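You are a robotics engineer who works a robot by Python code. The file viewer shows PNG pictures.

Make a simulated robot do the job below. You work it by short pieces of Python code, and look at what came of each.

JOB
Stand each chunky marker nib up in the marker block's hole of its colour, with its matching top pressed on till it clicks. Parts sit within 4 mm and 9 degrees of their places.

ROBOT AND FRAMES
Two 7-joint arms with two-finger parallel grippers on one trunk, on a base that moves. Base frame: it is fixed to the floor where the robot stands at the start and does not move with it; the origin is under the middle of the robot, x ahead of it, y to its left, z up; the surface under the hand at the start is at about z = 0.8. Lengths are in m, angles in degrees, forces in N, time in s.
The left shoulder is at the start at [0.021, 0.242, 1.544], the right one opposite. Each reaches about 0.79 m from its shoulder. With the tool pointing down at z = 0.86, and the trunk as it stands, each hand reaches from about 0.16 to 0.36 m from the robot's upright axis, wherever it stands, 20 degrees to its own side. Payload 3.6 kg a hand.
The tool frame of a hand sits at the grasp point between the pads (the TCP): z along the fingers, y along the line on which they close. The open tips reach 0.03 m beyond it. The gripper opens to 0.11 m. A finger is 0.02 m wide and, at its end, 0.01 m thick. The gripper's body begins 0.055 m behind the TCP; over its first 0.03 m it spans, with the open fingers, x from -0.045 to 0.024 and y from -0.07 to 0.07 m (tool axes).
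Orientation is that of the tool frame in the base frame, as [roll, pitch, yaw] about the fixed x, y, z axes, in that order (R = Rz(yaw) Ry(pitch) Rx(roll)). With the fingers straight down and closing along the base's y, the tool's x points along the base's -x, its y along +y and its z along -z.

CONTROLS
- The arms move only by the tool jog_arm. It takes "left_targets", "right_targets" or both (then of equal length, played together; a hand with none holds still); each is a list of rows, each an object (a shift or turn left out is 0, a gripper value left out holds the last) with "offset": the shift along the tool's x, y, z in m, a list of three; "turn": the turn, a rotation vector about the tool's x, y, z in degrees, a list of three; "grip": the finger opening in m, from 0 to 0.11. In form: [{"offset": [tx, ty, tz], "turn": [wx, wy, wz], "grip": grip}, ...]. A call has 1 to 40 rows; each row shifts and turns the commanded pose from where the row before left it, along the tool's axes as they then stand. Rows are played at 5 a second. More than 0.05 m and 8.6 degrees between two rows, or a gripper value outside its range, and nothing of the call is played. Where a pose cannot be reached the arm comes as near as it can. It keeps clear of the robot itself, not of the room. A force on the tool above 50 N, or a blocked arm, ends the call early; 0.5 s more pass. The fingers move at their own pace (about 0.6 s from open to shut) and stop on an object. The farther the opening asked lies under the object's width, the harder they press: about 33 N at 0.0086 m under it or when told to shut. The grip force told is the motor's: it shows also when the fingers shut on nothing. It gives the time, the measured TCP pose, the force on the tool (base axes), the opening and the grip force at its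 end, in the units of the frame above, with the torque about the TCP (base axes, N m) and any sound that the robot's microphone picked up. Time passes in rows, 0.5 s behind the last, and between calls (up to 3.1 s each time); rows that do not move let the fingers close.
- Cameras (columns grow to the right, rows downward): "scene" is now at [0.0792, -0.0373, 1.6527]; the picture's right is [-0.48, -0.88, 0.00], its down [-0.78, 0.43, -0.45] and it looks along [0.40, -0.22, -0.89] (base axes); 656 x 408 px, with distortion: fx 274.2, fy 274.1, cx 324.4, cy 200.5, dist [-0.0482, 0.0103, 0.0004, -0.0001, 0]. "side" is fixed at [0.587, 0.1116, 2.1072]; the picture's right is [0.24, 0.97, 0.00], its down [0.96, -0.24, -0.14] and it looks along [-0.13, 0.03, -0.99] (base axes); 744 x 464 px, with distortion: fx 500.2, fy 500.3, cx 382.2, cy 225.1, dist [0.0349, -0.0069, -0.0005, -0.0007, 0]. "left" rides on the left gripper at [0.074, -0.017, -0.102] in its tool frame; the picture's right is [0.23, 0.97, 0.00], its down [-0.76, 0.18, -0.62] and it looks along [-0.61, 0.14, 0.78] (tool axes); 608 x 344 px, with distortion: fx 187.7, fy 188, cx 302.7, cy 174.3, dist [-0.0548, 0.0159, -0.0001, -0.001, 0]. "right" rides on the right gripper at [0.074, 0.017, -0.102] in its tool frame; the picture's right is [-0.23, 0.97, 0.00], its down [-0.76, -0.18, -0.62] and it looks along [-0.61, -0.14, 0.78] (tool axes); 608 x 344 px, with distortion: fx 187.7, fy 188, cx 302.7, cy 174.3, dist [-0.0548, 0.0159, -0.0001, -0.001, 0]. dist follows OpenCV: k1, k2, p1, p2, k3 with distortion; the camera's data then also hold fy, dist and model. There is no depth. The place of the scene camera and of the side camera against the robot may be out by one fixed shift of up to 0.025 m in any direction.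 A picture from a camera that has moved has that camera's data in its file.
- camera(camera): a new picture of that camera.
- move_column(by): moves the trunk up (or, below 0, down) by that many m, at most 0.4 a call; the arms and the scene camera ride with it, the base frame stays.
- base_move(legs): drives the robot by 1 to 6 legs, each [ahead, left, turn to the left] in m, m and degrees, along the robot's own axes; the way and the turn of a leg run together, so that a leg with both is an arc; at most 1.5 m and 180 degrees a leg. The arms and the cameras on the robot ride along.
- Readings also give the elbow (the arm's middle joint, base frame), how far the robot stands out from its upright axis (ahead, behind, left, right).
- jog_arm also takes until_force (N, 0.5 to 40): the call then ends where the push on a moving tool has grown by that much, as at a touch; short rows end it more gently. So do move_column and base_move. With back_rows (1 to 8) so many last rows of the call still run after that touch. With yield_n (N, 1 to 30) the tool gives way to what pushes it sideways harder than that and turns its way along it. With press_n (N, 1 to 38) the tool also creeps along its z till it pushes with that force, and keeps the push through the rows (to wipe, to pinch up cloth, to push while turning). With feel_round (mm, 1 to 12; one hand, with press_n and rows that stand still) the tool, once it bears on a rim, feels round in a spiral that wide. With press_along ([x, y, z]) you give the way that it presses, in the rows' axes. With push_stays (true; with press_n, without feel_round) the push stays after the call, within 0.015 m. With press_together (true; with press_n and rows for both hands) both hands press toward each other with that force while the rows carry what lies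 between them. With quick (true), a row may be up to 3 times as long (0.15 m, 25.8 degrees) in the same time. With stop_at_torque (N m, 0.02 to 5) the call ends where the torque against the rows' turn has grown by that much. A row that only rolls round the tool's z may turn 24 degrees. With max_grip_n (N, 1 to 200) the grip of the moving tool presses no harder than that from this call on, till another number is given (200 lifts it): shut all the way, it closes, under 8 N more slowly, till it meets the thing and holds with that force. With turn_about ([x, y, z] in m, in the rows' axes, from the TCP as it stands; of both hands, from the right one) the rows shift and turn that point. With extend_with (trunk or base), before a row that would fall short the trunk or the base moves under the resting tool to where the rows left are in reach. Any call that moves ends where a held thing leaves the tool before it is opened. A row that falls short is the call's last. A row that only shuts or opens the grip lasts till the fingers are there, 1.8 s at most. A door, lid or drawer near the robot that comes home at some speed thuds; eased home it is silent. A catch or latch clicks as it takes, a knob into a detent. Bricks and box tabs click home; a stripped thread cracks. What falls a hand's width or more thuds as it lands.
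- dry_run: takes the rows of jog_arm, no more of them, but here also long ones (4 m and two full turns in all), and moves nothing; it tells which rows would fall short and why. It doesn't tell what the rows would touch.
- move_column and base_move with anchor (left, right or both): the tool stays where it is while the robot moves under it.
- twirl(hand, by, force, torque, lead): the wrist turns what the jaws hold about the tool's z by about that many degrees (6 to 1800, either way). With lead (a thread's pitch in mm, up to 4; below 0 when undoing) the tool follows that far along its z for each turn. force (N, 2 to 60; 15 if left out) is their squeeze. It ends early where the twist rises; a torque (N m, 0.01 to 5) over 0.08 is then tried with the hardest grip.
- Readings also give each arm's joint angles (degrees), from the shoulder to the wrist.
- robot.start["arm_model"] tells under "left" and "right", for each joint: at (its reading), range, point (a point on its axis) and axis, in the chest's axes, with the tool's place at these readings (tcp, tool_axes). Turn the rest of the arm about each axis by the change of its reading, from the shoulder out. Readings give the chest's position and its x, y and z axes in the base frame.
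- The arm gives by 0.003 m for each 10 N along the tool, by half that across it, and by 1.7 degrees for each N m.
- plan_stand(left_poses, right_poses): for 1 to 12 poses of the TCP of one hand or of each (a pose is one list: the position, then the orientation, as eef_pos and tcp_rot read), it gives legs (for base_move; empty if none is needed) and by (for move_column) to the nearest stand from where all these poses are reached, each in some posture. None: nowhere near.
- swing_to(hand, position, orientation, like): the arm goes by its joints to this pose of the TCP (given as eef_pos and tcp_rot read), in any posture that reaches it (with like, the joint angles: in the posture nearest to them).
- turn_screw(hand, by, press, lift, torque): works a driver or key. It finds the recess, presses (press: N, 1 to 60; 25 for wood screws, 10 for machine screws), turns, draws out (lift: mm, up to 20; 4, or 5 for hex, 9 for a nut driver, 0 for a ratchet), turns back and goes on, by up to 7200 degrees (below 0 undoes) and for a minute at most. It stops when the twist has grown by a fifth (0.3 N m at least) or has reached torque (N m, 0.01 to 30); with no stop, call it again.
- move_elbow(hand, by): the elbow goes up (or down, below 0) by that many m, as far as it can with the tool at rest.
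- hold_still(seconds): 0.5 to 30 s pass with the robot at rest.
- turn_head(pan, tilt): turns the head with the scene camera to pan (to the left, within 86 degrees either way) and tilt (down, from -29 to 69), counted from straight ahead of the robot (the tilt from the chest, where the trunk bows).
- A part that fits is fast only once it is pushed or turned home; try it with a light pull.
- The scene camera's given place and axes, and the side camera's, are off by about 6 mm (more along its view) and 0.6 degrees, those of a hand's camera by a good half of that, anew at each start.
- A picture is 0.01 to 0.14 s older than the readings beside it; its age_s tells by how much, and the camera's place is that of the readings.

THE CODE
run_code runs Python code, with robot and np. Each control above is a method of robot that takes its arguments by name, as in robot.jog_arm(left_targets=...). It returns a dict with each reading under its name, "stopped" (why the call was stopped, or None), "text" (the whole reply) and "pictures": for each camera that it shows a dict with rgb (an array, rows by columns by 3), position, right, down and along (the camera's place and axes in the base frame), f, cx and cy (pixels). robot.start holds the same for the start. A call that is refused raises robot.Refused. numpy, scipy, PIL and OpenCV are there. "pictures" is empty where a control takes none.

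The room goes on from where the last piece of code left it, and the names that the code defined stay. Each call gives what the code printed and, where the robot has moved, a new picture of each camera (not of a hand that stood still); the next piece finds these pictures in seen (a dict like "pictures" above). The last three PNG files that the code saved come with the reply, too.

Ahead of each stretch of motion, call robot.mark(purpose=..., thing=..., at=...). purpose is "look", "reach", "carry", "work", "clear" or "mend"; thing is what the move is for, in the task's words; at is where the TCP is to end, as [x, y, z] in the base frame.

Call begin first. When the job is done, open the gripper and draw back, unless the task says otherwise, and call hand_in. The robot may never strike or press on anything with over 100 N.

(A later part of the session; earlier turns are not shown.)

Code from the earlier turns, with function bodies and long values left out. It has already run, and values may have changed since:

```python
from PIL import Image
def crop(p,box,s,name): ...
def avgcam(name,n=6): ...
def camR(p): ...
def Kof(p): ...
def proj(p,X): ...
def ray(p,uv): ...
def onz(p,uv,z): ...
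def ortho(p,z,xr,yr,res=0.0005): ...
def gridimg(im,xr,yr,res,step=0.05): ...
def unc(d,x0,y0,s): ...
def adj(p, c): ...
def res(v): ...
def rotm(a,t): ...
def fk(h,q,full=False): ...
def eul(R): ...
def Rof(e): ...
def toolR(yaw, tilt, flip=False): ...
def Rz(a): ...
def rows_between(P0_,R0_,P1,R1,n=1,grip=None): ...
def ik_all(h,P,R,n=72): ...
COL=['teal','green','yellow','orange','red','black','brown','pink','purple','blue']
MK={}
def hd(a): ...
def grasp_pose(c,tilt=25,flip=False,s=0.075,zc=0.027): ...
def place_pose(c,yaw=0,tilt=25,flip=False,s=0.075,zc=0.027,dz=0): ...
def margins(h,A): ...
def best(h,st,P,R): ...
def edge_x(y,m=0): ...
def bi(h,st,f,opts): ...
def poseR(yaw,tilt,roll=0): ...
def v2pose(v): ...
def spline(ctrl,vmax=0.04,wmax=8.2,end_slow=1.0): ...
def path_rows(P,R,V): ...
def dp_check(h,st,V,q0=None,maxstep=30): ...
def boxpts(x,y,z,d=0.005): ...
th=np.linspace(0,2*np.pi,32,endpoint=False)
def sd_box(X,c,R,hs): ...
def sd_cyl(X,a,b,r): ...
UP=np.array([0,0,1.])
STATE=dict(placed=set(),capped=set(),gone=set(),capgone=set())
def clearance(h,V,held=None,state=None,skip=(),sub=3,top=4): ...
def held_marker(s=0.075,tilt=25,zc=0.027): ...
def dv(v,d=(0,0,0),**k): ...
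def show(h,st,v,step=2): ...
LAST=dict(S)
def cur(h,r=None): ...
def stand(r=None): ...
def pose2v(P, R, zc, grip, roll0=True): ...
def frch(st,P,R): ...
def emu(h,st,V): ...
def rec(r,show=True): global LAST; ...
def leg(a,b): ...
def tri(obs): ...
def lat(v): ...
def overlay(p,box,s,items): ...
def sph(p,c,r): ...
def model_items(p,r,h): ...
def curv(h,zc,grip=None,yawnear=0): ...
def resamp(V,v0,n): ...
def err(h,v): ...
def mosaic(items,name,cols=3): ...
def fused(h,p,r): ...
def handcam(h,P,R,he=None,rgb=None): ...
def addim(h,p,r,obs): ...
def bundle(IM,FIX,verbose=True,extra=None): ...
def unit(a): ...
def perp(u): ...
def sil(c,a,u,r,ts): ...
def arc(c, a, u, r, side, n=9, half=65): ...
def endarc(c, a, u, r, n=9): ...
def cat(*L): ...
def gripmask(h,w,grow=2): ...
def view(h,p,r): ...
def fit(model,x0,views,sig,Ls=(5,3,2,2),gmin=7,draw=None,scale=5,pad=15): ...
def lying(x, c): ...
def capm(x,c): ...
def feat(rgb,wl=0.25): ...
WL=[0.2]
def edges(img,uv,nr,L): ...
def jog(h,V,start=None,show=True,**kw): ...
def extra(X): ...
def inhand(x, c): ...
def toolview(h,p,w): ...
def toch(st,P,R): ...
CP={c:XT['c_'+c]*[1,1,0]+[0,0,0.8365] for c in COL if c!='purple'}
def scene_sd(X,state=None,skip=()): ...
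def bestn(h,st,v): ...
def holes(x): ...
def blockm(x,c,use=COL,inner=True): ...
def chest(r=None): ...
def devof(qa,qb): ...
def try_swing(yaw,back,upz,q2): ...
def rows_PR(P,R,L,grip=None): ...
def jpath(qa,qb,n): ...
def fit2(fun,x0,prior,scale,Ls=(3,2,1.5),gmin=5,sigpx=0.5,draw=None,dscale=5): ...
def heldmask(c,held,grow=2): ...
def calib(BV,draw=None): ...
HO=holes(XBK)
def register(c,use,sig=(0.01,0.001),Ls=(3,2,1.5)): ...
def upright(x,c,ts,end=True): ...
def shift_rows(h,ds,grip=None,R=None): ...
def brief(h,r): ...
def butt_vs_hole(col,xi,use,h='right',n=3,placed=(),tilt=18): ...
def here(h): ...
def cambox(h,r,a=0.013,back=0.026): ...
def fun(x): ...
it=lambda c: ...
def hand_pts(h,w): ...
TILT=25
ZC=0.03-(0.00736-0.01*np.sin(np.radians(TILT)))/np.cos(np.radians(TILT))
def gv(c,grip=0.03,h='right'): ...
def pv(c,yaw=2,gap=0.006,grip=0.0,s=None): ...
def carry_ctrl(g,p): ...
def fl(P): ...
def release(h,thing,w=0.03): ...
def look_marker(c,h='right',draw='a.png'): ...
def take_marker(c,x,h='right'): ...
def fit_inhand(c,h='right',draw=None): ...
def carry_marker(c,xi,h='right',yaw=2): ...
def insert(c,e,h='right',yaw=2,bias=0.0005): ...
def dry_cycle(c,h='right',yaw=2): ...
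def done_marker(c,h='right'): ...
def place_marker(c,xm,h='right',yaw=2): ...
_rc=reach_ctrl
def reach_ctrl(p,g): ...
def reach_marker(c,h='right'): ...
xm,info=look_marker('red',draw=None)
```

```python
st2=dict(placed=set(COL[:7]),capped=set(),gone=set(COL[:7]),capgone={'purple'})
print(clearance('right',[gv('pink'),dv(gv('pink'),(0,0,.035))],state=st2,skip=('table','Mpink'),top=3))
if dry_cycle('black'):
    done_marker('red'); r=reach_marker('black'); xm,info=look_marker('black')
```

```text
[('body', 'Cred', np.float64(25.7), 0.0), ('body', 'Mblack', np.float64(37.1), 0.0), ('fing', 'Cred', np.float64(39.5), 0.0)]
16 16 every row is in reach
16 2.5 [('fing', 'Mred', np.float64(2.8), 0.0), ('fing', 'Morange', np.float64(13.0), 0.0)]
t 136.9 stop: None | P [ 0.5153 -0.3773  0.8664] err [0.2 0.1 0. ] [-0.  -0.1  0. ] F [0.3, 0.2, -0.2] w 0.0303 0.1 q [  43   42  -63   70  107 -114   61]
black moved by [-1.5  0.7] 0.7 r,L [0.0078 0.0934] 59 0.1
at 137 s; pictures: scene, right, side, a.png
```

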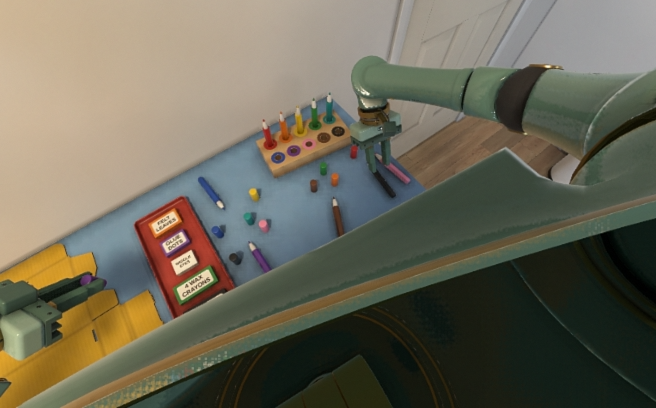

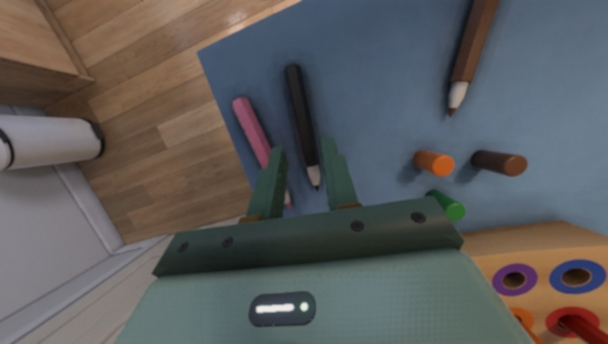

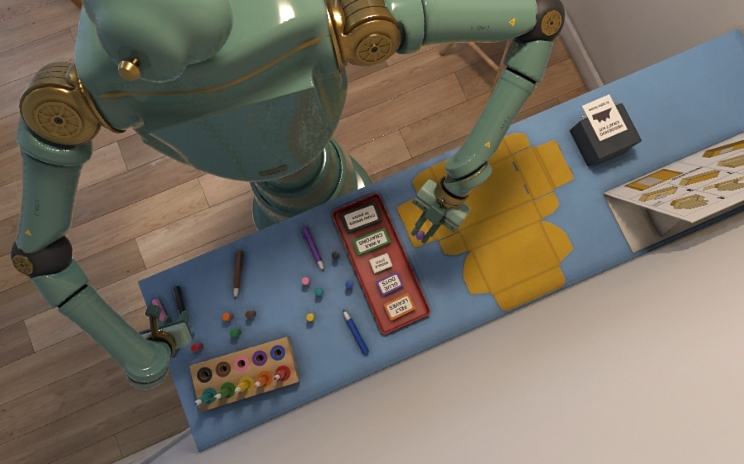

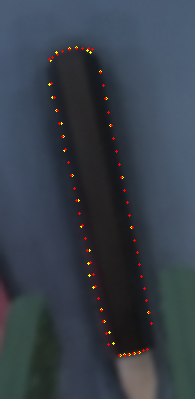

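```python
def place_marker(c,xm,h='right',yaw=2):
    xi=take_marker(c,xm,h); r=carry_marker(c,xi,h,yaw); assert r['stopped'] is None; xi2=fit_inhand(c,h)
    if abs(xi2[4]-xi[4])>0.0025: print('seat differs'); return 0
    xi2[0]=0.0003 if h=='right' else (xi[0]+xi2[0])/2; xi2[3]=-0.001 if h=='right' else (xi[3]+xi2[3])/2; xi2[4]=(xi[4]+xi2[4])/2
    e,n_,p=butt_vs_hole(c,xi2,COL,h,placed=STATE['placed'])
    if np.linalg.norm(e[:2])>0.004 or not 0.003<e[2]<0.012: print('off'); return 0
    insert(c,e,h,yaw); P,R=here(h); d=HO[c][2]-((P+R@[0,0,ZC])[2]-xi2[4]); print('depth by height %.1f'%(d*1000)); return d
d=place_marker('black',xm)
```

```text
touch tip z 0.7996 F [-0.2, -0.5, 1.5]
width 0.0165 24.4 [-0.3, 1.5, 1.9]
in hand: y 0.5 skew -0.34 s 75.9 r 7.8 51 0.1
16 [('held', 'block', np.float64(7.0), 14.0), ('held', 'Cred', np.float64(27.1), 0.0), ('fing', 'Mpink', np.float64(30.0), 0.0)]
t 145.0 stop: None | P [ 0.6272 -0.3396  0.9357] err [-2.8  1.5  0.9] [ 0.1 -0.1  0.1] F [-0.5, 1.1, 0.4] w 0.0162 24.9 q [ 13  49 -46 100 -17 -43  96]
in hand: y 0.3 skew 0.04 s 76.2 r 8.1 51 0.07
foot-hole mm: seen [-2.2  2.4  8.9] read [-2.7  2.   7.8] lean [-0.11 -0.15] {'n': [146], 'med': [0.25]}
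t 147.0 stop: stopped in row 7 (right hand): the force on the tool changed by as much as was asked; the commanded pose now lies on the row's line, as far along as the tool got | P [ 0.6307 -0.3434  0.9261] F [0.0, 0.8, 0.9] M [0.12, 0.0, 0.02] w 0.0162 24.5 q [ 13  48 -45  97 -20 -40  97]
depth 0.8 mm
depth by height 1.7
at 147 s; pictures: scene, right, side
```

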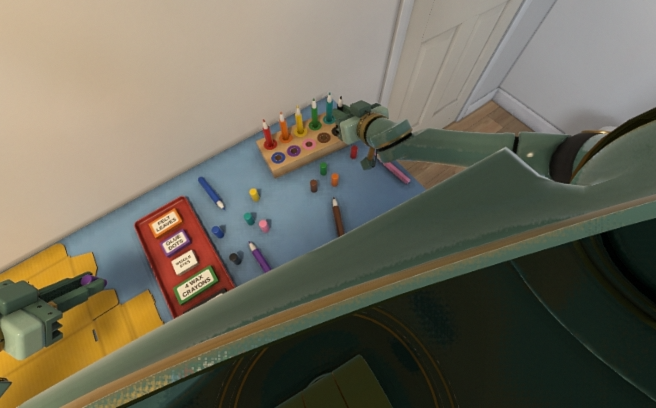

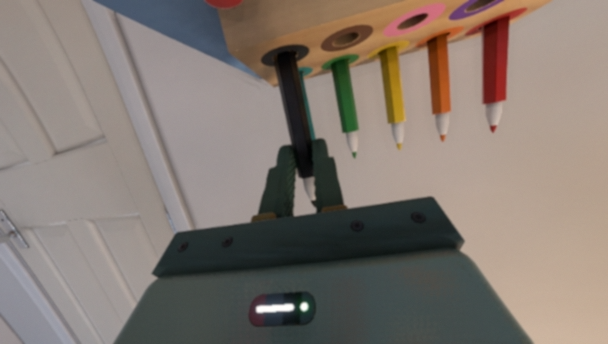

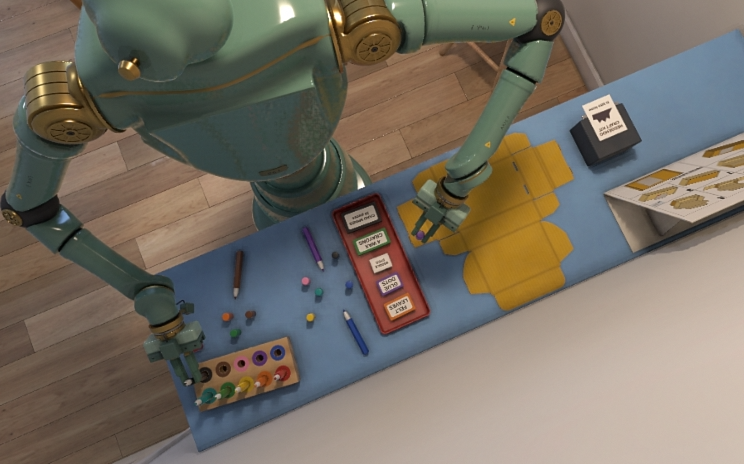

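```python
xi=fit_inhand('black'); xi[0]=0.0003; xi[3]=-0.001
e,n_,p=butt_vs_hole('black',xi,COL,placed=STATE['placed'],n=5)
crop(p,(250,30,330,90),10,'a.png')
```

```text
in hand: y 0.0 skew -0.14 s 75.7 r 8.0 51 0.08
foot-hole mm: seen [ 1.7 -0.3 -1.1] read [ 1.2 -0.9 -1.3] lean [-0.35 -0.67] {'n': [163], 'med': [0.27]}
at 147 s; pictures: a.png
```

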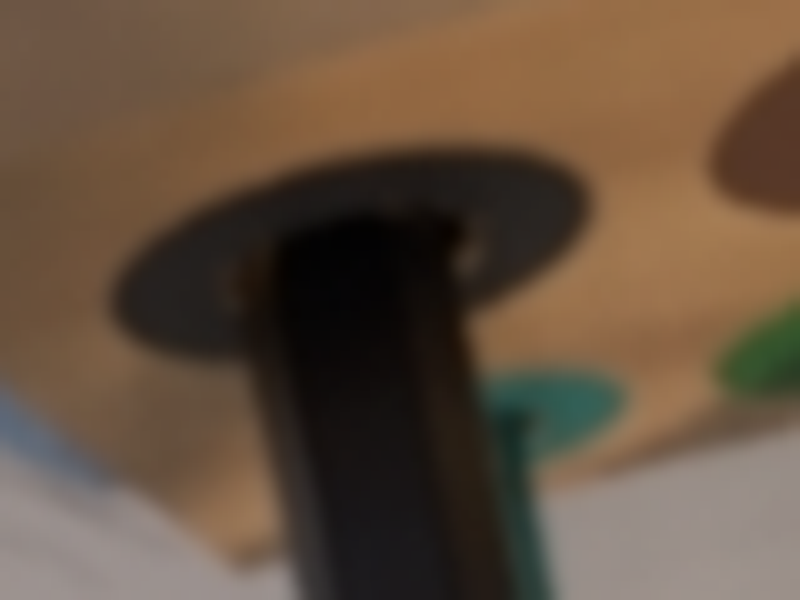

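```python
def finish_insert(c,cor,left,xi,h='right'):
    n=max(0,int((left-0.008)/0.0045)); rest=left-0.0035-0.0045*n
    ds=[(*cor,0),(0,0,-0.0015),(0,0,-0.002)]+[(0,0,-0.0045)]*n+[(0,0,-0.0015)]*int(np.ceil((rest+0.004)/0.0015))
    brief(h,robot.jog_arm(**{h+'_targets':shift_rows(h,ds,0.0)},until_force=6)); P,R=here(h); d=HO[c][2]-((P+R@[0,0,ZC])[2]-xi[4]); print('depth by height %.1f'%(d*1000)); return d
def carry_marker(c,xi,h='right',yaw=2):
    v0=pose2v(*here(h),ZC,0.0); g=gv(c,h=h); v0[3]+=360*round((g[3]-v0[3])/360); p=pv(c,yaw,0.007,s=xi[4])
    V=np.vstack([spline(carry_ctrl(v0,p),end_slow=1.6),p]); cl=clearance(h,[dv(v,grip=0.017) for v in V[1:]],held_marker(xi[4],TILT,ZC),skip=('table',),top=3); print(len(V),cl); assert cl[0][2]>5
    robot.mark(purpose='carry',thing=c+' marker',at=fl(v2pose(dv(p,(0,0,-0.035)))[0]))
    return jog(h,V)
d=finish_insert('black',(-0.0012,0.0008),0.0268,xi)
if d>0.026:
    done_marker('black'); r=reach_marker('brown'); xm,info=look_marker('brown',draw=None)
```

```text
t 150.2 stop: stopped in row 13 (right hand): the force on the tool changed by as much as was asked; the commanded pose now lies on the row's line, as far along as the tool got | P [ 0.6291 -0.3421  0.8999] F [0.2, 0.5, 1.4] M [0.04, 0.0, 0.03] w 0.0162 24.7 q [ 12  44 -44  92 -26 -37  98]
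depth by height 27.6
15 3.0 [('fing', 'Mblack', np.float64(3.5), 0.0), ('fing', 'Mbrown', np.float64(22.4), 14.0)]
t 154.5 stop: None | P [ 0.4625 -0.2334  0.8665] err [0.2 0.5 0.1] [-0.2 -0.1  0.4] F [0.4, -0.1, -0.6] w 0.0303 0.0 q [  28   32  -49   88  102 -120   99]
brown moved by [-1.4  1.2] -0.0 r,L [0.0078 0.0935] 60 0.17
at 154 s; pictures: scene, right, side
```

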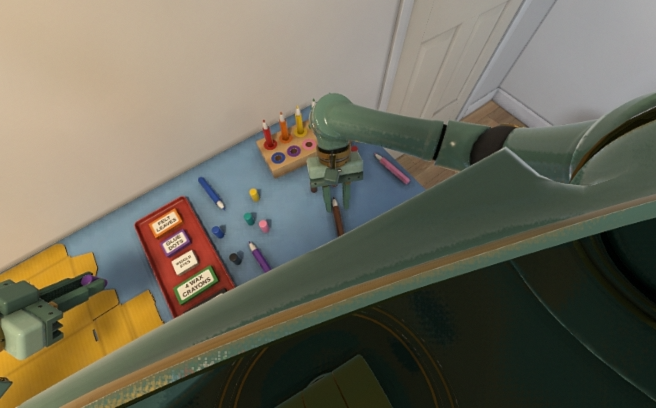

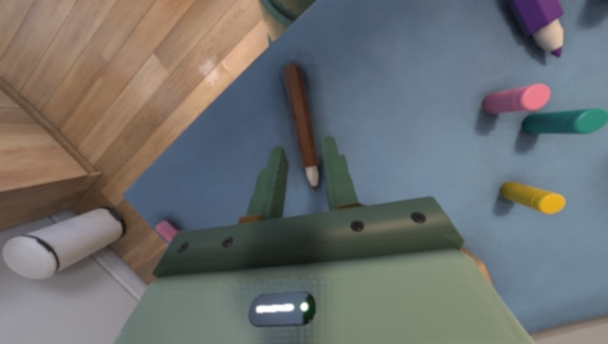

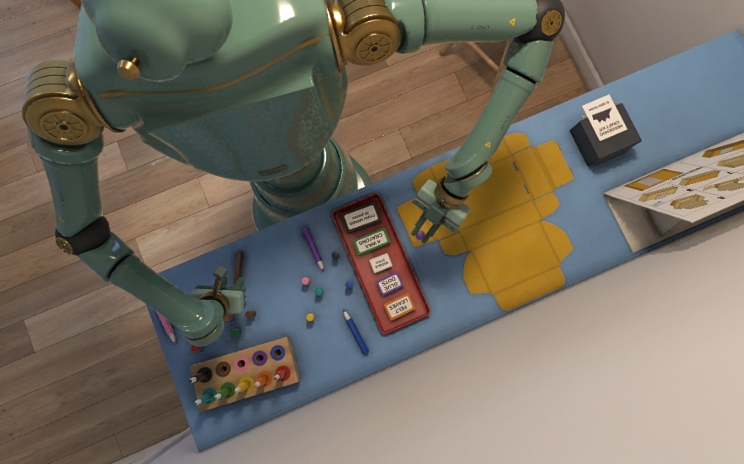

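```python
d=place_marker('brown',xm)
if d>0.026:
    done_marker('brown'); r=reach_marker('pink'); xm,info=look_marker('pink',draw=None)
```

```text
touch tip z 0.8 F [-0.5, -0.1, 1.2]
width 0.0163 24.7 [-0.7, 0.2, 1.6]
in hand: y 0.0 skew -0.48 s 75.7 r 8.3 51 0.2
18 [('held', 'block', np.float64(7.0), 15.0), ('fing', 'Mblack', np.float64(16.7), 14.3), ('held', 'Mblack', np.float64(26.2), 15.0)]
t 162.1 stop: None | P [ 0.6271 -0.2986  0.9358] err [-1.  -2.5  1.2] [ 0.2 -0.2  0.1] F [0.8, -0.7, 0.8] w 0.0163 24.3 q [ 18  46 -52 101 -16 -50  99]
in hand: y 0.0 skew -0.75 s 75.8 r 8.1 51 0.13
foot-hole mm: seen [-0.3 -0.8  9.5] read [-0.7 -1.8  8.3] lean [-0.26 -0.22] {'n': [158], 'med': [0.21]}
t 165.7 stop: stopped in row 15 (right hand): the force on the tool changed by as much as was asked; the commanded pose now lies on the row's line, as far along as the tool got | P [ 0.6274 -0.2969  0.9006] F [-0.9, 0.3, 1.9] M [0.02, -0.06, 0.01] w 0.0163 24.4 q [ 17  42 -53  93 -24 -46 103]
depth 25.7 mm
depth by height 26.9
15 4.6 [('fing', 'Mbrown', np.float64(4.9), 0.0), ('fing', 'Mblack', np.float64(9.8), 0.0)]
t 170.0 stop: None | P [ 0.5318 -0.4153  0.868 ] err [0.9 1.9 1.6] [ 0.1  0.1 -0.3] F [0.8, 0.0, 0.3] w 0.0301 0.1 q [  49   43  -70   64  106 -111   44]
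pink moved by [-1.5  1.5] -0.2 r,L [0.0099 0.0942] 59 0.07
at 170 s; pictures: scene, right, side
```

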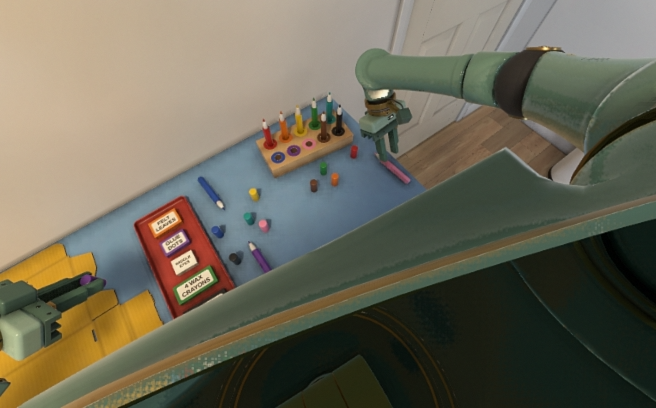

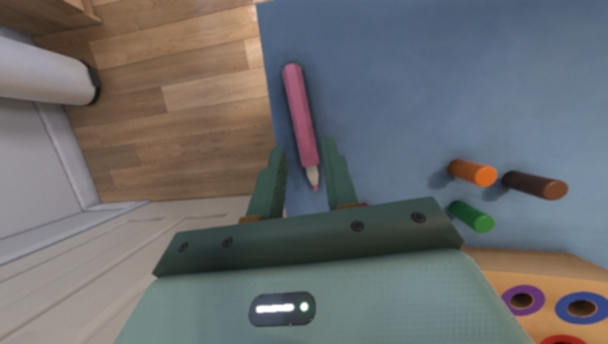

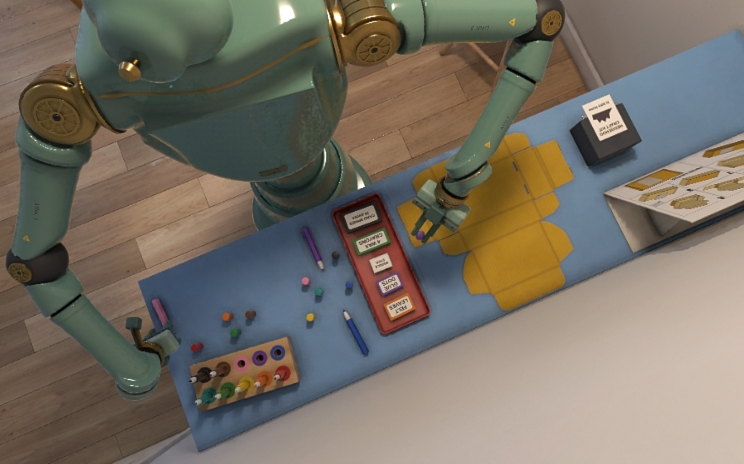

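```python
d=place_marker('pink',xm)
if d>0.026:
    print(clearance('right',[gv('purple'),dv(gv('purple'),(0,0,.035))],skip=('table','Mpurple'),top=3))
    if dry_cycle('purple'):
        done_marker('pink'); r=reach_marker('purple'); xm,info=look_marker('purple',draw=None)
```

```text
touch tip z 0.8006 F [-1.0, 0.0, 3.0]
width 0.0163 24.6 [0.5, 0.5, 0.9]
in hand: y 0.0 skew -0.29 s 73.9 r 9.7 49 0.06
18 [('held', 'block', np.float64(7.0), 15.0), ('fing', 'Mbrown', np.float64(16.6), 13.3), ('held', 'Mbrown', np.float64(26.2), 13.7)]
t 177.9 stop: None | P [ 0.6254 -0.2507  0.9346] err [-0.9  0.4  1.9] [0.1 0.1 0.2] F [-0.3, 0.0, -0.2] w 0.0163 24.6 q [ 22  41 -59 102 -13 -58 101]
in hand: y 0.0 skew -0.56 s 77.6 r 8.3 48 0.08
seat differs
at 178 s; pictures: scene, right, side
```

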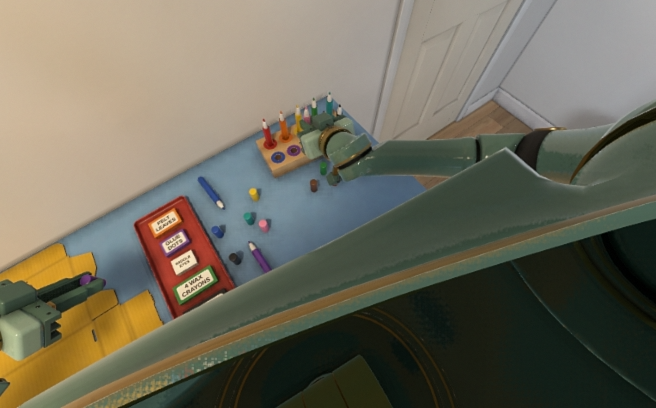

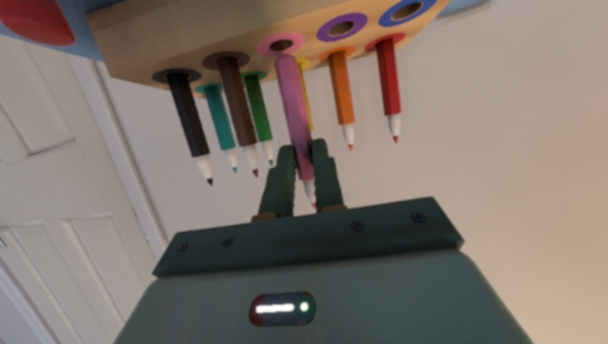

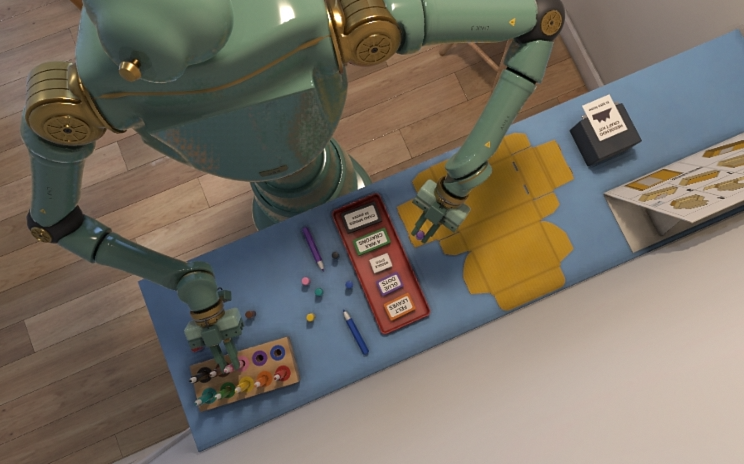

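```python
xi=np.array([0.0002,ZC,np.radians(TILT),-0.002,0.0742,0.008])
e,n_,p=butt_vs_hole('pink',xi,COL,placed=STATE['placed'])
if np.linalg.norm(e[:2])<0.004:
    insert('pink',e); P,R=here('right'); d=HO['pink'][2]-((P+R@[0,0,ZC])[2]-xi[4]); print('depth by height',d)
    if d>0.0255:
        print(clearance('right',[gv('purple'),dv(gv('purple'),(0,0,.035))],skip=('table','Mpurple'),top=3))
        if dry_cycle('purple'):
            done_marker('pink'); r=reach_marker('purple'); xm,info=look_marker('purple',draw=None)
```

```text
foot-hole mm: seen [-1.   1.   9.5] read [-1.   1.   8.5] lean [ 0.06 -0.26] {'n': [165], 'med': [0.21]}
t 181.4 stop: stopped in row 15 (right hand): the force on the tool changed by as much as was asked; the commanded pose now lies on the row's line, as far along as the tool got | P [ 0.6267 -0.2521  0.8971] F [-0.1, 0.0, 1.3] M [-0.05, -0.03, 0.0] w 0.0163 24.2 q [ 22  38 -60  93 -22 -54 105]
depth 28.0 mm
depth by height 0.028844690836522524
[('fing', 'Cblack', np.float64(3.2), 0.0), ('fing', 'Cpink', np.float64(17.5), 0.0), ('body', 'Cteal', np.float64(26.7), 0.0)]
16 17 every row is in reach
16 4.1 [('fing', 'Mpink', np.float64(4.3), 0.0), ('fing', 'Mbrown', np.float64(9.3), 0.0)]
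t 185.7 stop: None | P [ 0.4461 -0.0149  0.8691] err [1.2 3.1 2.7] [0.  0.  0.1] F [0.4, 0.7, -0.3] w 0.0302 0.1 q [  34   -7  -53   64   89 -137   95]
purple moved by [1.3 0.6] -0.0 r,L [0.0082 0.0938] 60 0.13
at 186 s; pictures: scene, right, side
```

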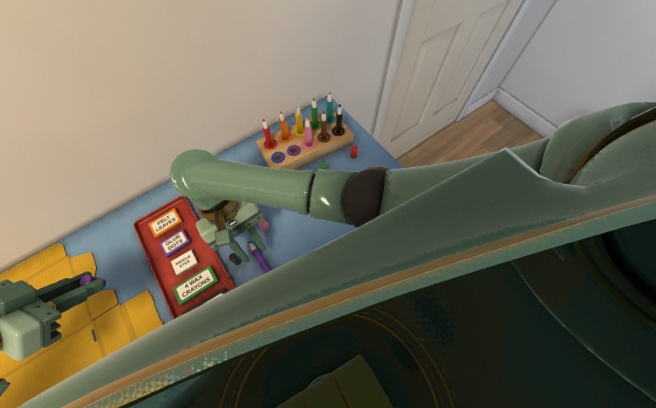

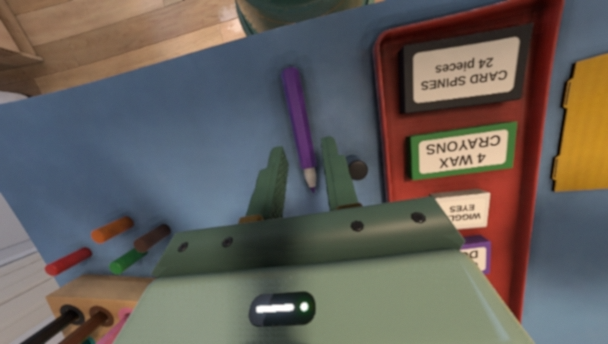

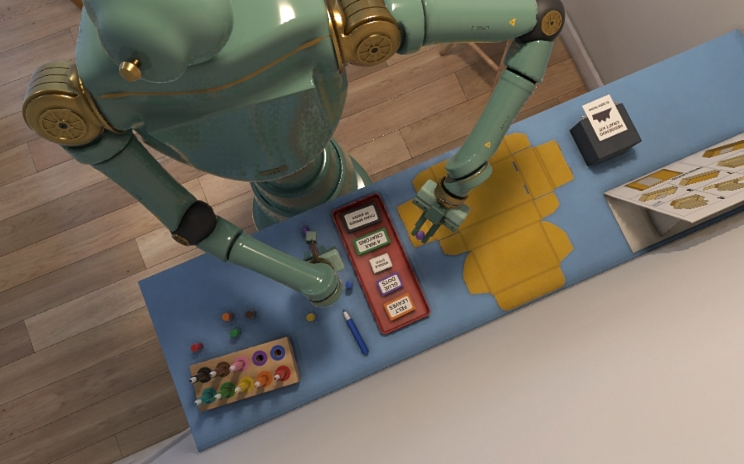

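```python
v=view('right',avgcam('right',3),LAST); X=onz(v,(358.5,168.5),0.8365)[0]; print(X,CP['black']); CP['black']=X
MK['purple']=dict(butt=xm[:3],psi=np.degrees(xm[3])); print(clearance('right',[gv('purple',0.025)],skip=('table','Mpurple'),top=2))
_gv=gv
def gv(c,grip=0.03,h='right'): return _gv(c,0.025 if c=='purple' else grip,h)
def place_marker(c,xm,h='right',yaw=2):
    xi=take_marker(c,xm,h); r=carry_marker(c,xi,h,yaw); assert r['stopped'] is None; xi2=fit_inhand(c,h)
    if abs(xi2[4]-xi[4])>0.005: print('seat differs'); return 0
    xi2[0]=0.0002 if h=='right' else (xi[0]+xi2[0])/2; xi2[3]=-0.002 if h=='right' else (xi[3]+xi2[3])/2; xi2[4]=xi[4]+0.0002
    e,n_,p=butt_vs_hole(c,xi2,COL,h,placed=STATE['placed'])
    if np.linalg.norm(e[:2])>0.004 or not 0.003<e[2]<0.012: print('off'); return 0
    insert(c,e,h,yaw); P,R=here(h); d=HO[c][2]-((P+R@[0,0,ZC])[2]-xi2[4]); print('depth by height %.1f'%(d*1000)); return d
if clearance('right',[gv('purple')],skip=('table','Mpurple'),top=1)[0][2]>3.5: d=place_marker('purple',xm)
```

```text
[0.4486 0.0296 0.8365] [0.4508 0.0277 0.8365]
[('fing', 'Cblack', np.float64(7.6), 0.0), ('fing', 'Cpink', np.float64(17.9), 0.0)]
touch tip z 0.7994 F [-0.3, 0.7, 1.0]
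width 0.0164 24.7 [-0.6, -1.3, 2.3]
in hand: y 0.1 skew 0.68 s 77.3 r 8.5 51 0.11
18 [('held', 'block', np.float64(7.0), 15.0), ('fing', 'Mpink', np.float64(16.7), 14.7), ('held', 'Cpink', np.float64(25.4), 0.0)]
t 192.9 stop: None | P [ 0.6245 -0.2085  0.9381] err [ 0.  -2.3  2. ] [ 0.3 -0.2 -0. ] F [0.2, 0.1, 0.0] w 0.0164 23.9 q [ 30  38 -69 101 -11 -67 108]
in hand: y 0.1 skew -0.95 s 77.0 r 7.9 51 0.16
foot-hole mm: seen [ 0.1 -1.8  9.8] read [ 0.3 -1.5  8.9] lean [-0.23 -0.4 ] {'n': [157], 'med': [0.22]}
t 196.3 stop: stopped in row 15 (right hand): the force on the tool changed by as much as was asked; the commanded pose now lies on the row's line, as far along as the tool got | P [ 0.6228 -0.2051  0.902 ] F [-0.1, -0.7, 1.6] M [-0.02, -0.04, -0.04] w 0.0164 24.3 q [ 28  34 -71  93 -17 -64 112]
depth 26.3 mm
depth by height 27.2
at 196 s; pictures: scene, right, side
```

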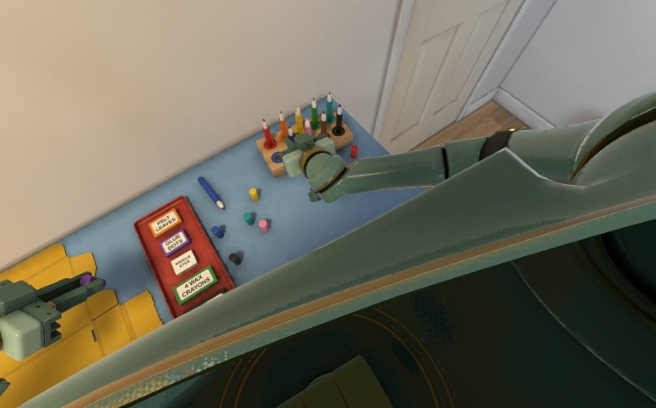

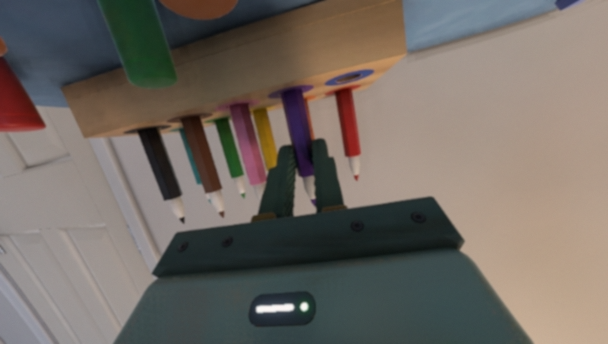

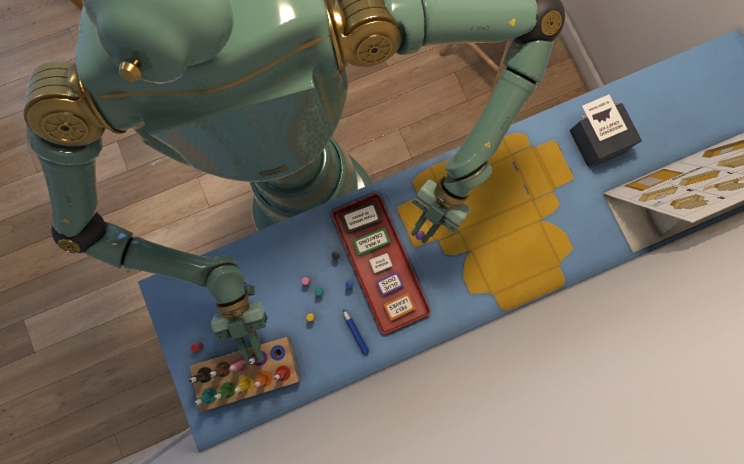

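```python
MK['blue']['butt'][:2]+=(-0.001,0.001)
print(clearance('right',[gv('blue'),dv(gv('blue'),(0,0,.035))],skip=('table','Mblue'),top=3),bestn('right',stand(),gv('blue')))
if dry_cycle('blue'):
    done_marker('purple'); r=reach_marker('blue'); xm,info=look_marker('blue')
```

```text
[('body', 'Cblue', np.float64(26.5), 0.0), ('body', 'Cyellow', np.float64(31.4), 0.0), ('body', 'tray', np.float64(35.7), 0.0)] 17
30 31 every row is in reach
30 3.4 [('fing', 'Mpurple', np.float64(4.5), 0.0), ('fing', 'Mpink', np.float64(12.8), 0.0)]
t 203.3 stop: None | P [0.6196 0.0232 0.8687] err [ 1.2 -0.4  2.3] [-0.  -0.1 -0. ] F [-0.5, 0.0, -0.8] w 0.0303 0.1 q [  70   -5 -118   58   68  -56  -88]
blue moved by [2.2 0.2] 0.1 r,L [0.0082 0.0931] 60 0.09
at 203 s; pictures: scene, right, side, a.png
```

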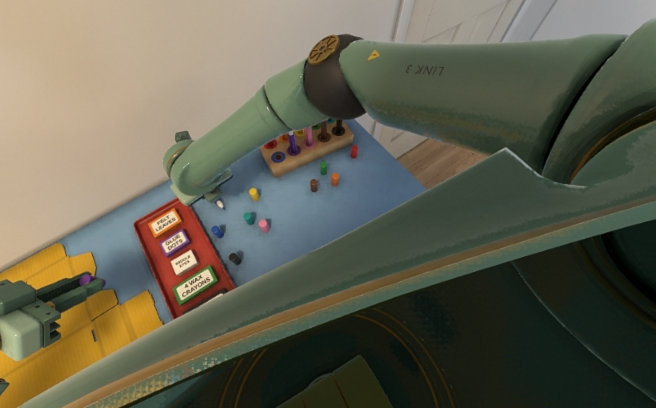

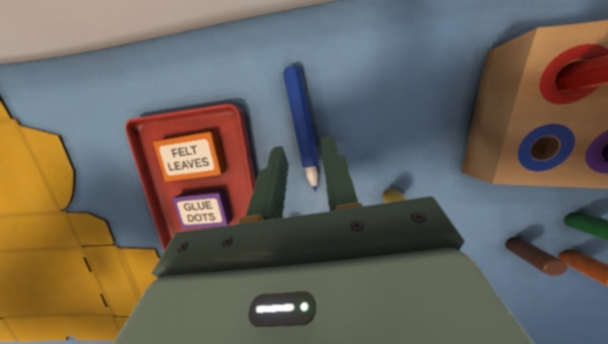

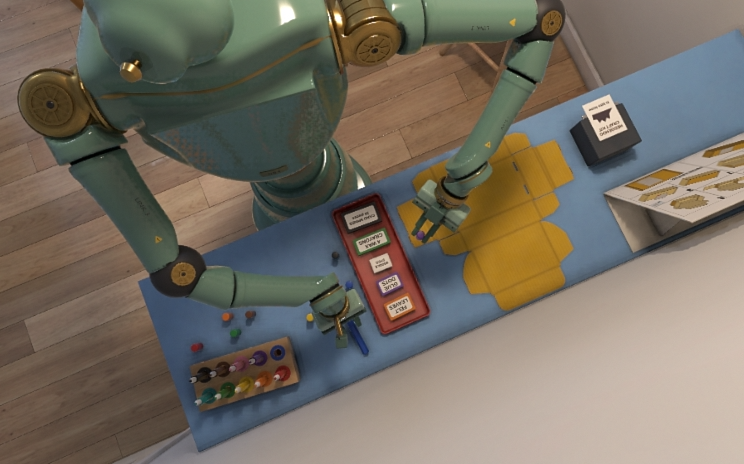

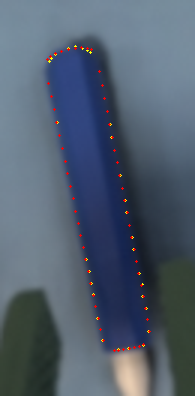

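```python
d=place_marker('blue',xm)
```

```text
touch tip z 0.8001 F [1.2, 0.9, 1.4]
width 0.0159 24.3 [-3.5, -1.4, 7.2]
in hand: y 0.3 skew -0.04 s 74.9 r 8.3 49 0.1
33 [('held', 'block', np.float64(7.0), 30.0), ('fing', 'Mpurple', np.float64(16.7), 29.3), ('held', 'Mpurple', np.float64(26.2), 30.0)]
t 214.3 stop: None | P [ 0.6256 -0.1608  0.9338] err [3.1 0.5 0.1] [0.1 0.1 0.1] F [0.3, 1.2, -0.4] w 0.0159 24.4 q [ 36  31 -77  97  -7 -75 112]
in hand: y 0.1 skew -1.08 s 78.2 r 7.4 51 0.21
foot-hole mm: seen [3.  1.1 7.8] read [2.9 0.9 6.9] lean [ 0.04 -0.15] {'n': [143], 'med': [0.21]}
t 217.9 stop: stopped in row 15 (right hand): the force on the tool changed by as much as was asked; the commanded pose now lies on the row's line, as far along as the tool got | P [ 0.6224 -0.1618  0.8997] F [0.1, 0.9, 0.5] M [0.05, -0.07, 0.01] w 0.0159 24.9 q [ 34  29 -79  91 -13 -71 116]
depth 26.3 mm
depth by height 27.1
at 218 s; pictures: scene, right, side
```

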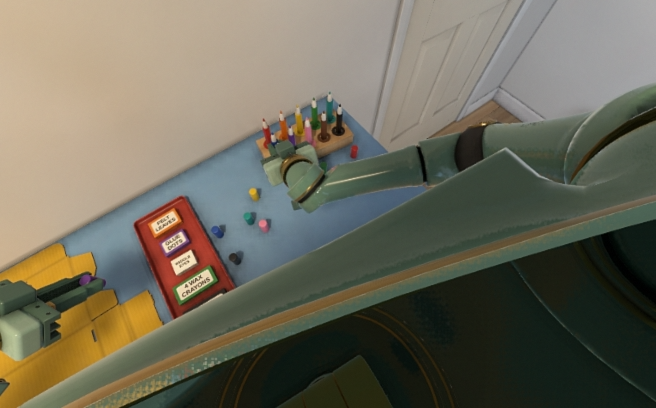

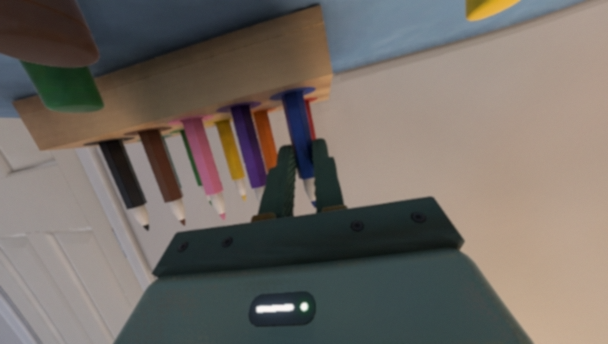

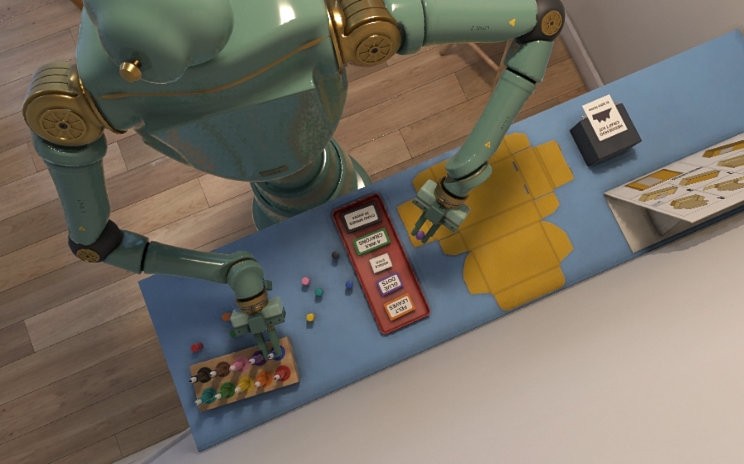

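```python
CT=32; CZ=0.022; CH=0.0215; SHO=0.8406-0.028+0.0935
for c in CP:
    if c not in('black','purple'): CP[c][:2]+=(-0.001,0.0005)
CY=dict(yellow=25,teal=35,pink=25,blue=40,black=40,green=5,orange=5,brown=10,red=0)
def cv_(c,grip=0.032): return np.r_[CP[c][:2],0.8+CH,CY[c],CT,0,CZ,grip]
def capv(c,gap,yaw=3,grip=0.0,tilt=None,zc=None,ch=None): return np.r_[HO[c][:2],SHO+gap+(ch or CH),yaw,tilt or CT,0,zc or CZ,grip]
def held_cap(tilt=CT,zc=CZ,ch=CH):
    n=np.array([-np.sin(np.radians(tilt)),0,-np.cos(np.radians(tilt))]); e=np.cross(n,[0,1,0])
    return np.array([[0,0,zc]+t*n+0.0092*(np.cos(a)*e+np.sin(a)*np.array([0,1,0])) for t in np.linspace(-ch,0.0365-ch,5) for a in th[::4]])
def cap_hover(g): return dv(g,-0.032*poseR(*g[3:6])[:,2])
def cap_reach_ctrl(p,g,from_marker=False):
    hv=cap_hover(g); z=poseR(*p[3:6])[:,2]
    if from_marker: return [p,dv(p,-0.025*z),dv(p,-0.06*z+[0,0,0.005]),dv(hv,-0.04*poseR(*g[3:6])[:,2]),hv]
    b=dv(p,-0.03*z); b2=np.r_[0.59,p[1]*.8+g[1]*.2,0.975,p[3]*.8+g[3]*.2,p[4:]]
    return [p,b,b2,dv(hv,-0.06*poseR(*g[3:6])[:,2]),hv]
def cap_carry_ctrl(g,p):
    return [g,dv(g,(0,0,0.05)),np.r_[min(g[0],0.58),g[1]*.6+p[1]*.4,0.975,(g[3]+p[3])/2,g[4:]],dv(p,(-0.04,0,0.03)),dv(p,(0,0,0.018)),p]
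st2=dict(placed=set(COL),capped=set(),gone=set(COL),capgone={'purple'}); prev=None; ORDER=['yellow','teal','green','orange','red','black','brown','pink','blue']
for c in ORDER:
    g=cv_(c); p0=pose2v(*here('right'),CZ,0.03) if prev is None else capv(prev,0,grip=0.03)
    V1=np.vstack([spline(cap_reach_ctrl(p0,g,prev is None)),g]); c1=clearance('right',V1,None,st2,('C'+c,'M'+(prev or 'blue'),'table'),1,1); st2['capgone'].add(c)
    V2=spline(cap_carry_ctrl(dv(g,grip=0.018),capv(c,0.036,grip=0.018))); c2=clearance('right',V2,held_cap(),st2,('table','M'+c),1,1); c3=clearance('right',[capv(c,0,grip=0.03)],None,st2,('M'+c,),1,1)
    m,i,Q=dp_check('right',stand(),np.vstack([V1,V2]),np.array(LAST['right_joint angles']) if prev is None else None)
    print(c,len(V1),len(V2),round(m),c1,c2,c3); st2['capped'].add(c); prev=c
```

```text
yellow 10 11 32 [('fing', 'Mpurple', np.float64(9.9), 0.0)] [('fing', 'Cteal', np.float64(24.5), 0.0)] [('fing', 'Mgreen', np.float64(10.2), 0.0)]
teal 13 14 23 [('fing', 'Morange', np.float64(9.3), 0.0)] [('fing', 'Cpink', np.float64(14.5), 0.0)] [('fing', 'Mgreen', np.float64(10.2), 0.0)]
green 10 10 25 [('fing', 'Cbrown', np.float64(8.0), 9.0)] [('fing', 'Corange', np.float64(14.4), 0.0)] [('fing', 'Mteal', np.float64(6.2), 0.0)]
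orange 11 11 20 [('fing', 'Myellow', np.float64(10.0), 0.0)] [('fing', 'Myellow', np.float64(19.7), 10.0)] [('fing', 'Myellow', np.float64(6.2), 0.0)]
red 11 11 26 [('fing', 'Myellow', np.float64(9.7), 0.0)] [('fing', 'Morange', np.float64(19.7), 10.0)] [('fing', 'Morange', np.float64(6.2), 0.0)]
black 13 16 12 [('fing', 'tray', np.float64(7.3), 12.0)] [('fing', 'tray', np.float64(14.4), 0.0)] [('fing', 'Mbrown', np.float64(10.2), 0.0)]
brown 10 10 20 [('fing', 'Mbrown', np.float64(9.5), 0.0)] [('fing', 'Mblack', np.float64(19.7), 9.0)] [('fing', 'Mblack', np.float64(6.2), 0.0)]
pink 13 12 18 [('fing', 'Mpink', np.float64(9.3), 0.0)] [('fing', 'Mbrown', np.float64(19.7), 11.0)] [('fing', 'Mbrown', np.float64(6.2), 0.0)]
blue 13 12 29 [('fing', 'tray', np.float64(5.7), 12.0)] [('fing', 'tray', np.float64(12.4), 0.0)] [('fing', 'Mpurple', np.float64(10.2), 0.0)]
at 218 s; pictures: none, as the robot has not moved
```

```python
def reach_cap(c,from_marker=False,h='right'):
    v0=pose2v(*here(h),CZ,0.03); g=cv_(c); V=spline(cap_reach_ctrl(v0,g,from_marker),end_slow=1.2)
    c0=clearance(h,[v0],skip=('table',),top=1)[0][2]; cl=clearance(h,V,skip=('table',),top=2); assert cl[0][2]>min(3,c0-0.7),(c0,cl)
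    robot.mark(purpose='reach',thing=c+' top',at=fl(v2pose(g)[0]))
    return jog(h,V)
def look_cap(c,h='right',draw=None):
    v=view(h,avgcam(h,3),LAST); WL[0]=0.6 if c in('black','brown') else 0.35
    x,info=fit(capm,[*CP[c][:2],0.8,0.009,0.0365],[v],[.01,.01,.0001,.0004,.0002],Ls=(6,4,2,2),gmin=5,draw=draw,scale=4); WL[0]=0.2
    print(c,'top moved by',((x[:2]-CP[c][:2])*1000).round(1),x[3:],info['n'],info['med']); return x,info
done_marker('blue'); r=reach_cap('yellow',True); xk,info=look_cap('yellow',draw='a.png')
```

```text
t 220.9 stop: None | P [ 0.5574 -0.0776  0.8656] err [-0.7  1.2 -1.7] [ 0.1 -0.1  0.2] F [0.8, -0.3, -0.8] w 0.0313 0.0 q [ 44  25 -86  93  35 -68  79]
yellow top moved by [ 0.5 -0.2] [0.008  0.0364] 42 0.08
at 221 s; pictures: scene, right, side, a.png
```

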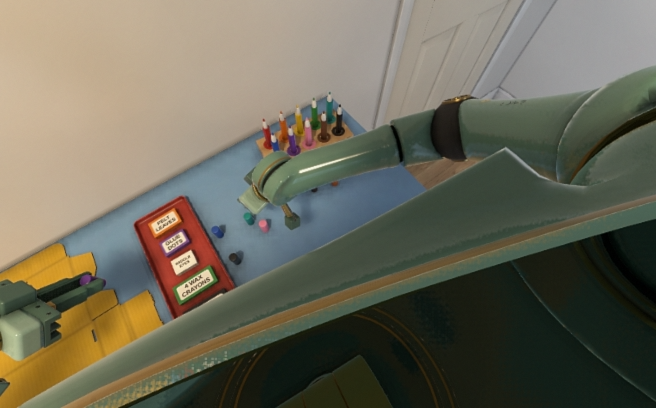

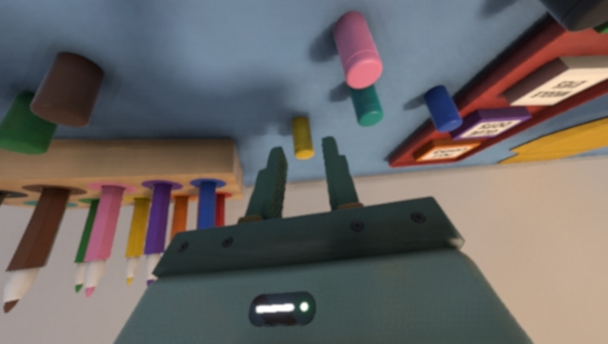

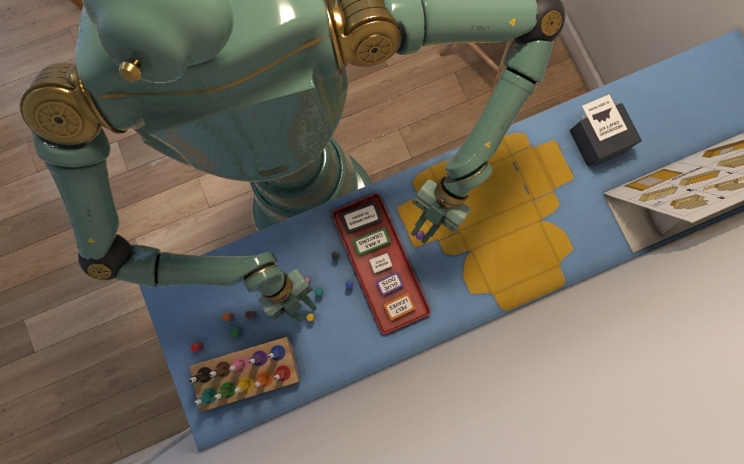

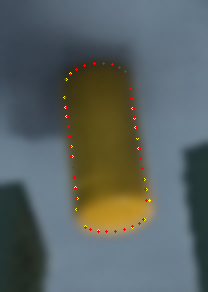

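```python
CAPIN={}
def take_cap(c,x,h='right'):
    CP[c]=np.r_[x[:2],0.8365]; g=cv_(c,0.03); v0=pose2v(*here(h),CZ,0.031)
    V=np.vstack([spline([v0,g],vmax=0.012),dv(g,grip=0.026),dv(g,grip=0.021),dv(g,grip=0.0)])
    cl=clearance(h,V[:-2],skip=('table','C'+c),top=1); assert cl[0][2]>3,cl
    r=jog(h,V,max_grip_n=200); w=r[h+'_gripper_width']; assert 0.015<w<0.02
    v=view(h,avgcam(h,3),LAST); WL[0]=0.6 if c in('black','brown') else 0.35
    xx,info=fit(lambda x,cc:cat(sil(cc,x[:3],UP,x[3],np.linspace(0.002,0.011,5)),endarc(cc,x[:3],-UP,x[3]),endarc(cc,x[:3]+x[4]*UP,UP,x[3]-0.0004)),[*x[:2],0.8,0.009,0.0365],[v],[.003,.003,.0001,.0004,.0002],Ls=(3,2,2),gmin=5); WL[0]=0.2
    b=v['R'].T@(xx[:3]-v['P']); b0=v['R'].T@(np.r_[x[:2],0.8]-v['P']); print('rim in tool',(b*1000).round(1),(b0*1000).round(1),info['n'],info['med'])
    b=(b+b0)/2; b[1]=0.0002; CAPIN[h]=(b,v['R'].T@UP); STATE['capgone'].add(c)
def cap_pose_v(c,gap,yaw,h='right',tilt=None,zc=None):
    p=capv(c,gap,yaw,tilt=tilt,zc=zc); P,R=v2pose(p); return dv(p,np.r_[HO[c][:2],SHO+gap]-(P+R@CAPIN[h][0]))
def carry_cap(c,h='right',yaw=3):
    v0=pose2v(*here(h),CZ,0.0); p=cap_pose_v(c,0.036,yaw); V=np.vstack([spline(cap_carry_ctrl(v0,p),end_slow=1.5),p])
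    cl=clearance(h,[dv(v,grip=0.018) for v in V[1:]],held_cap(),skip=('table',),top=2); print(len(V),cl); assert cl[0][2]>4
    robot.mark(purpose='carry',thing=c+' top',at=fl(v2pose(dv(p,(0,0,-0.036)))[0]))
    return jog(h,V)
take_cap('yellow',xk); r=carry_cap('yellow')
def show_cap(c,h='right',name='a.png'):
    v=view(h,avgcam(h,3),LAST); b=v['P']+v['R']@CAPIN[h][0]; n=v['R']@CAPIN[h][1]; cpos=v['position']
    it=[(arc(cpos,b,n,0.009,0,20)[0],(255,255,255),'loop'),(arc(cpos,np.r_[HO[c][:2],SHO],UP,0.008,0,20)[0],(255,0,0),'loop'),(np.array([[*HO[c][:2],SHO+0.0285]]),(255,0,0),'pts'),(arc(cpos,HO[c],UP,0.0175,0,20)[0],(255,0,0),'loop')]
    u=proj(v,b)[0].round().astype(int); Image.fromarray(overlay(v,(u[0]-90,u[1]-100,u[0]+70,u[1]+45),5,it)).save(name); print('rim-nib by readings',((b-np.r_[HO[c][:2],SHO])*1000).round(1)); return v
v=show_cap('yellow')
```

```text
t 223.3 stop: None | P [ 0.5746 -0.0725  0.8416] err [ 0.6 -0.6  1.5] [0.  0.1 0. ] F [0.1, -0.3, 0.6] w 0.0171 33.2 q [ 44  21 -86  84  34 -62  76]
rim in tool [12.  -0.  41.6] [12.4  0.7 41.3] 18 0.13
13 [('held', 'Myellow', np.float64(10.9), 10.0), ('fing', 'Myellow', np.float64(20.3), 10.0)]
t 226.2 stop: None | P [ 0.6879 -0.2504  0.9834] err [-0.8 -1.3 -0.3] [-0.1 -0.2 -0.2] F [-0.8, 0.2, 0.3] w 0.0171 32.7 q [ 56  41 -72  92  58 -76  76]
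rim-nib by readings [-0.6 -1.5 35.7]
at 226 s; pictures: scene, right, side, a.png
```

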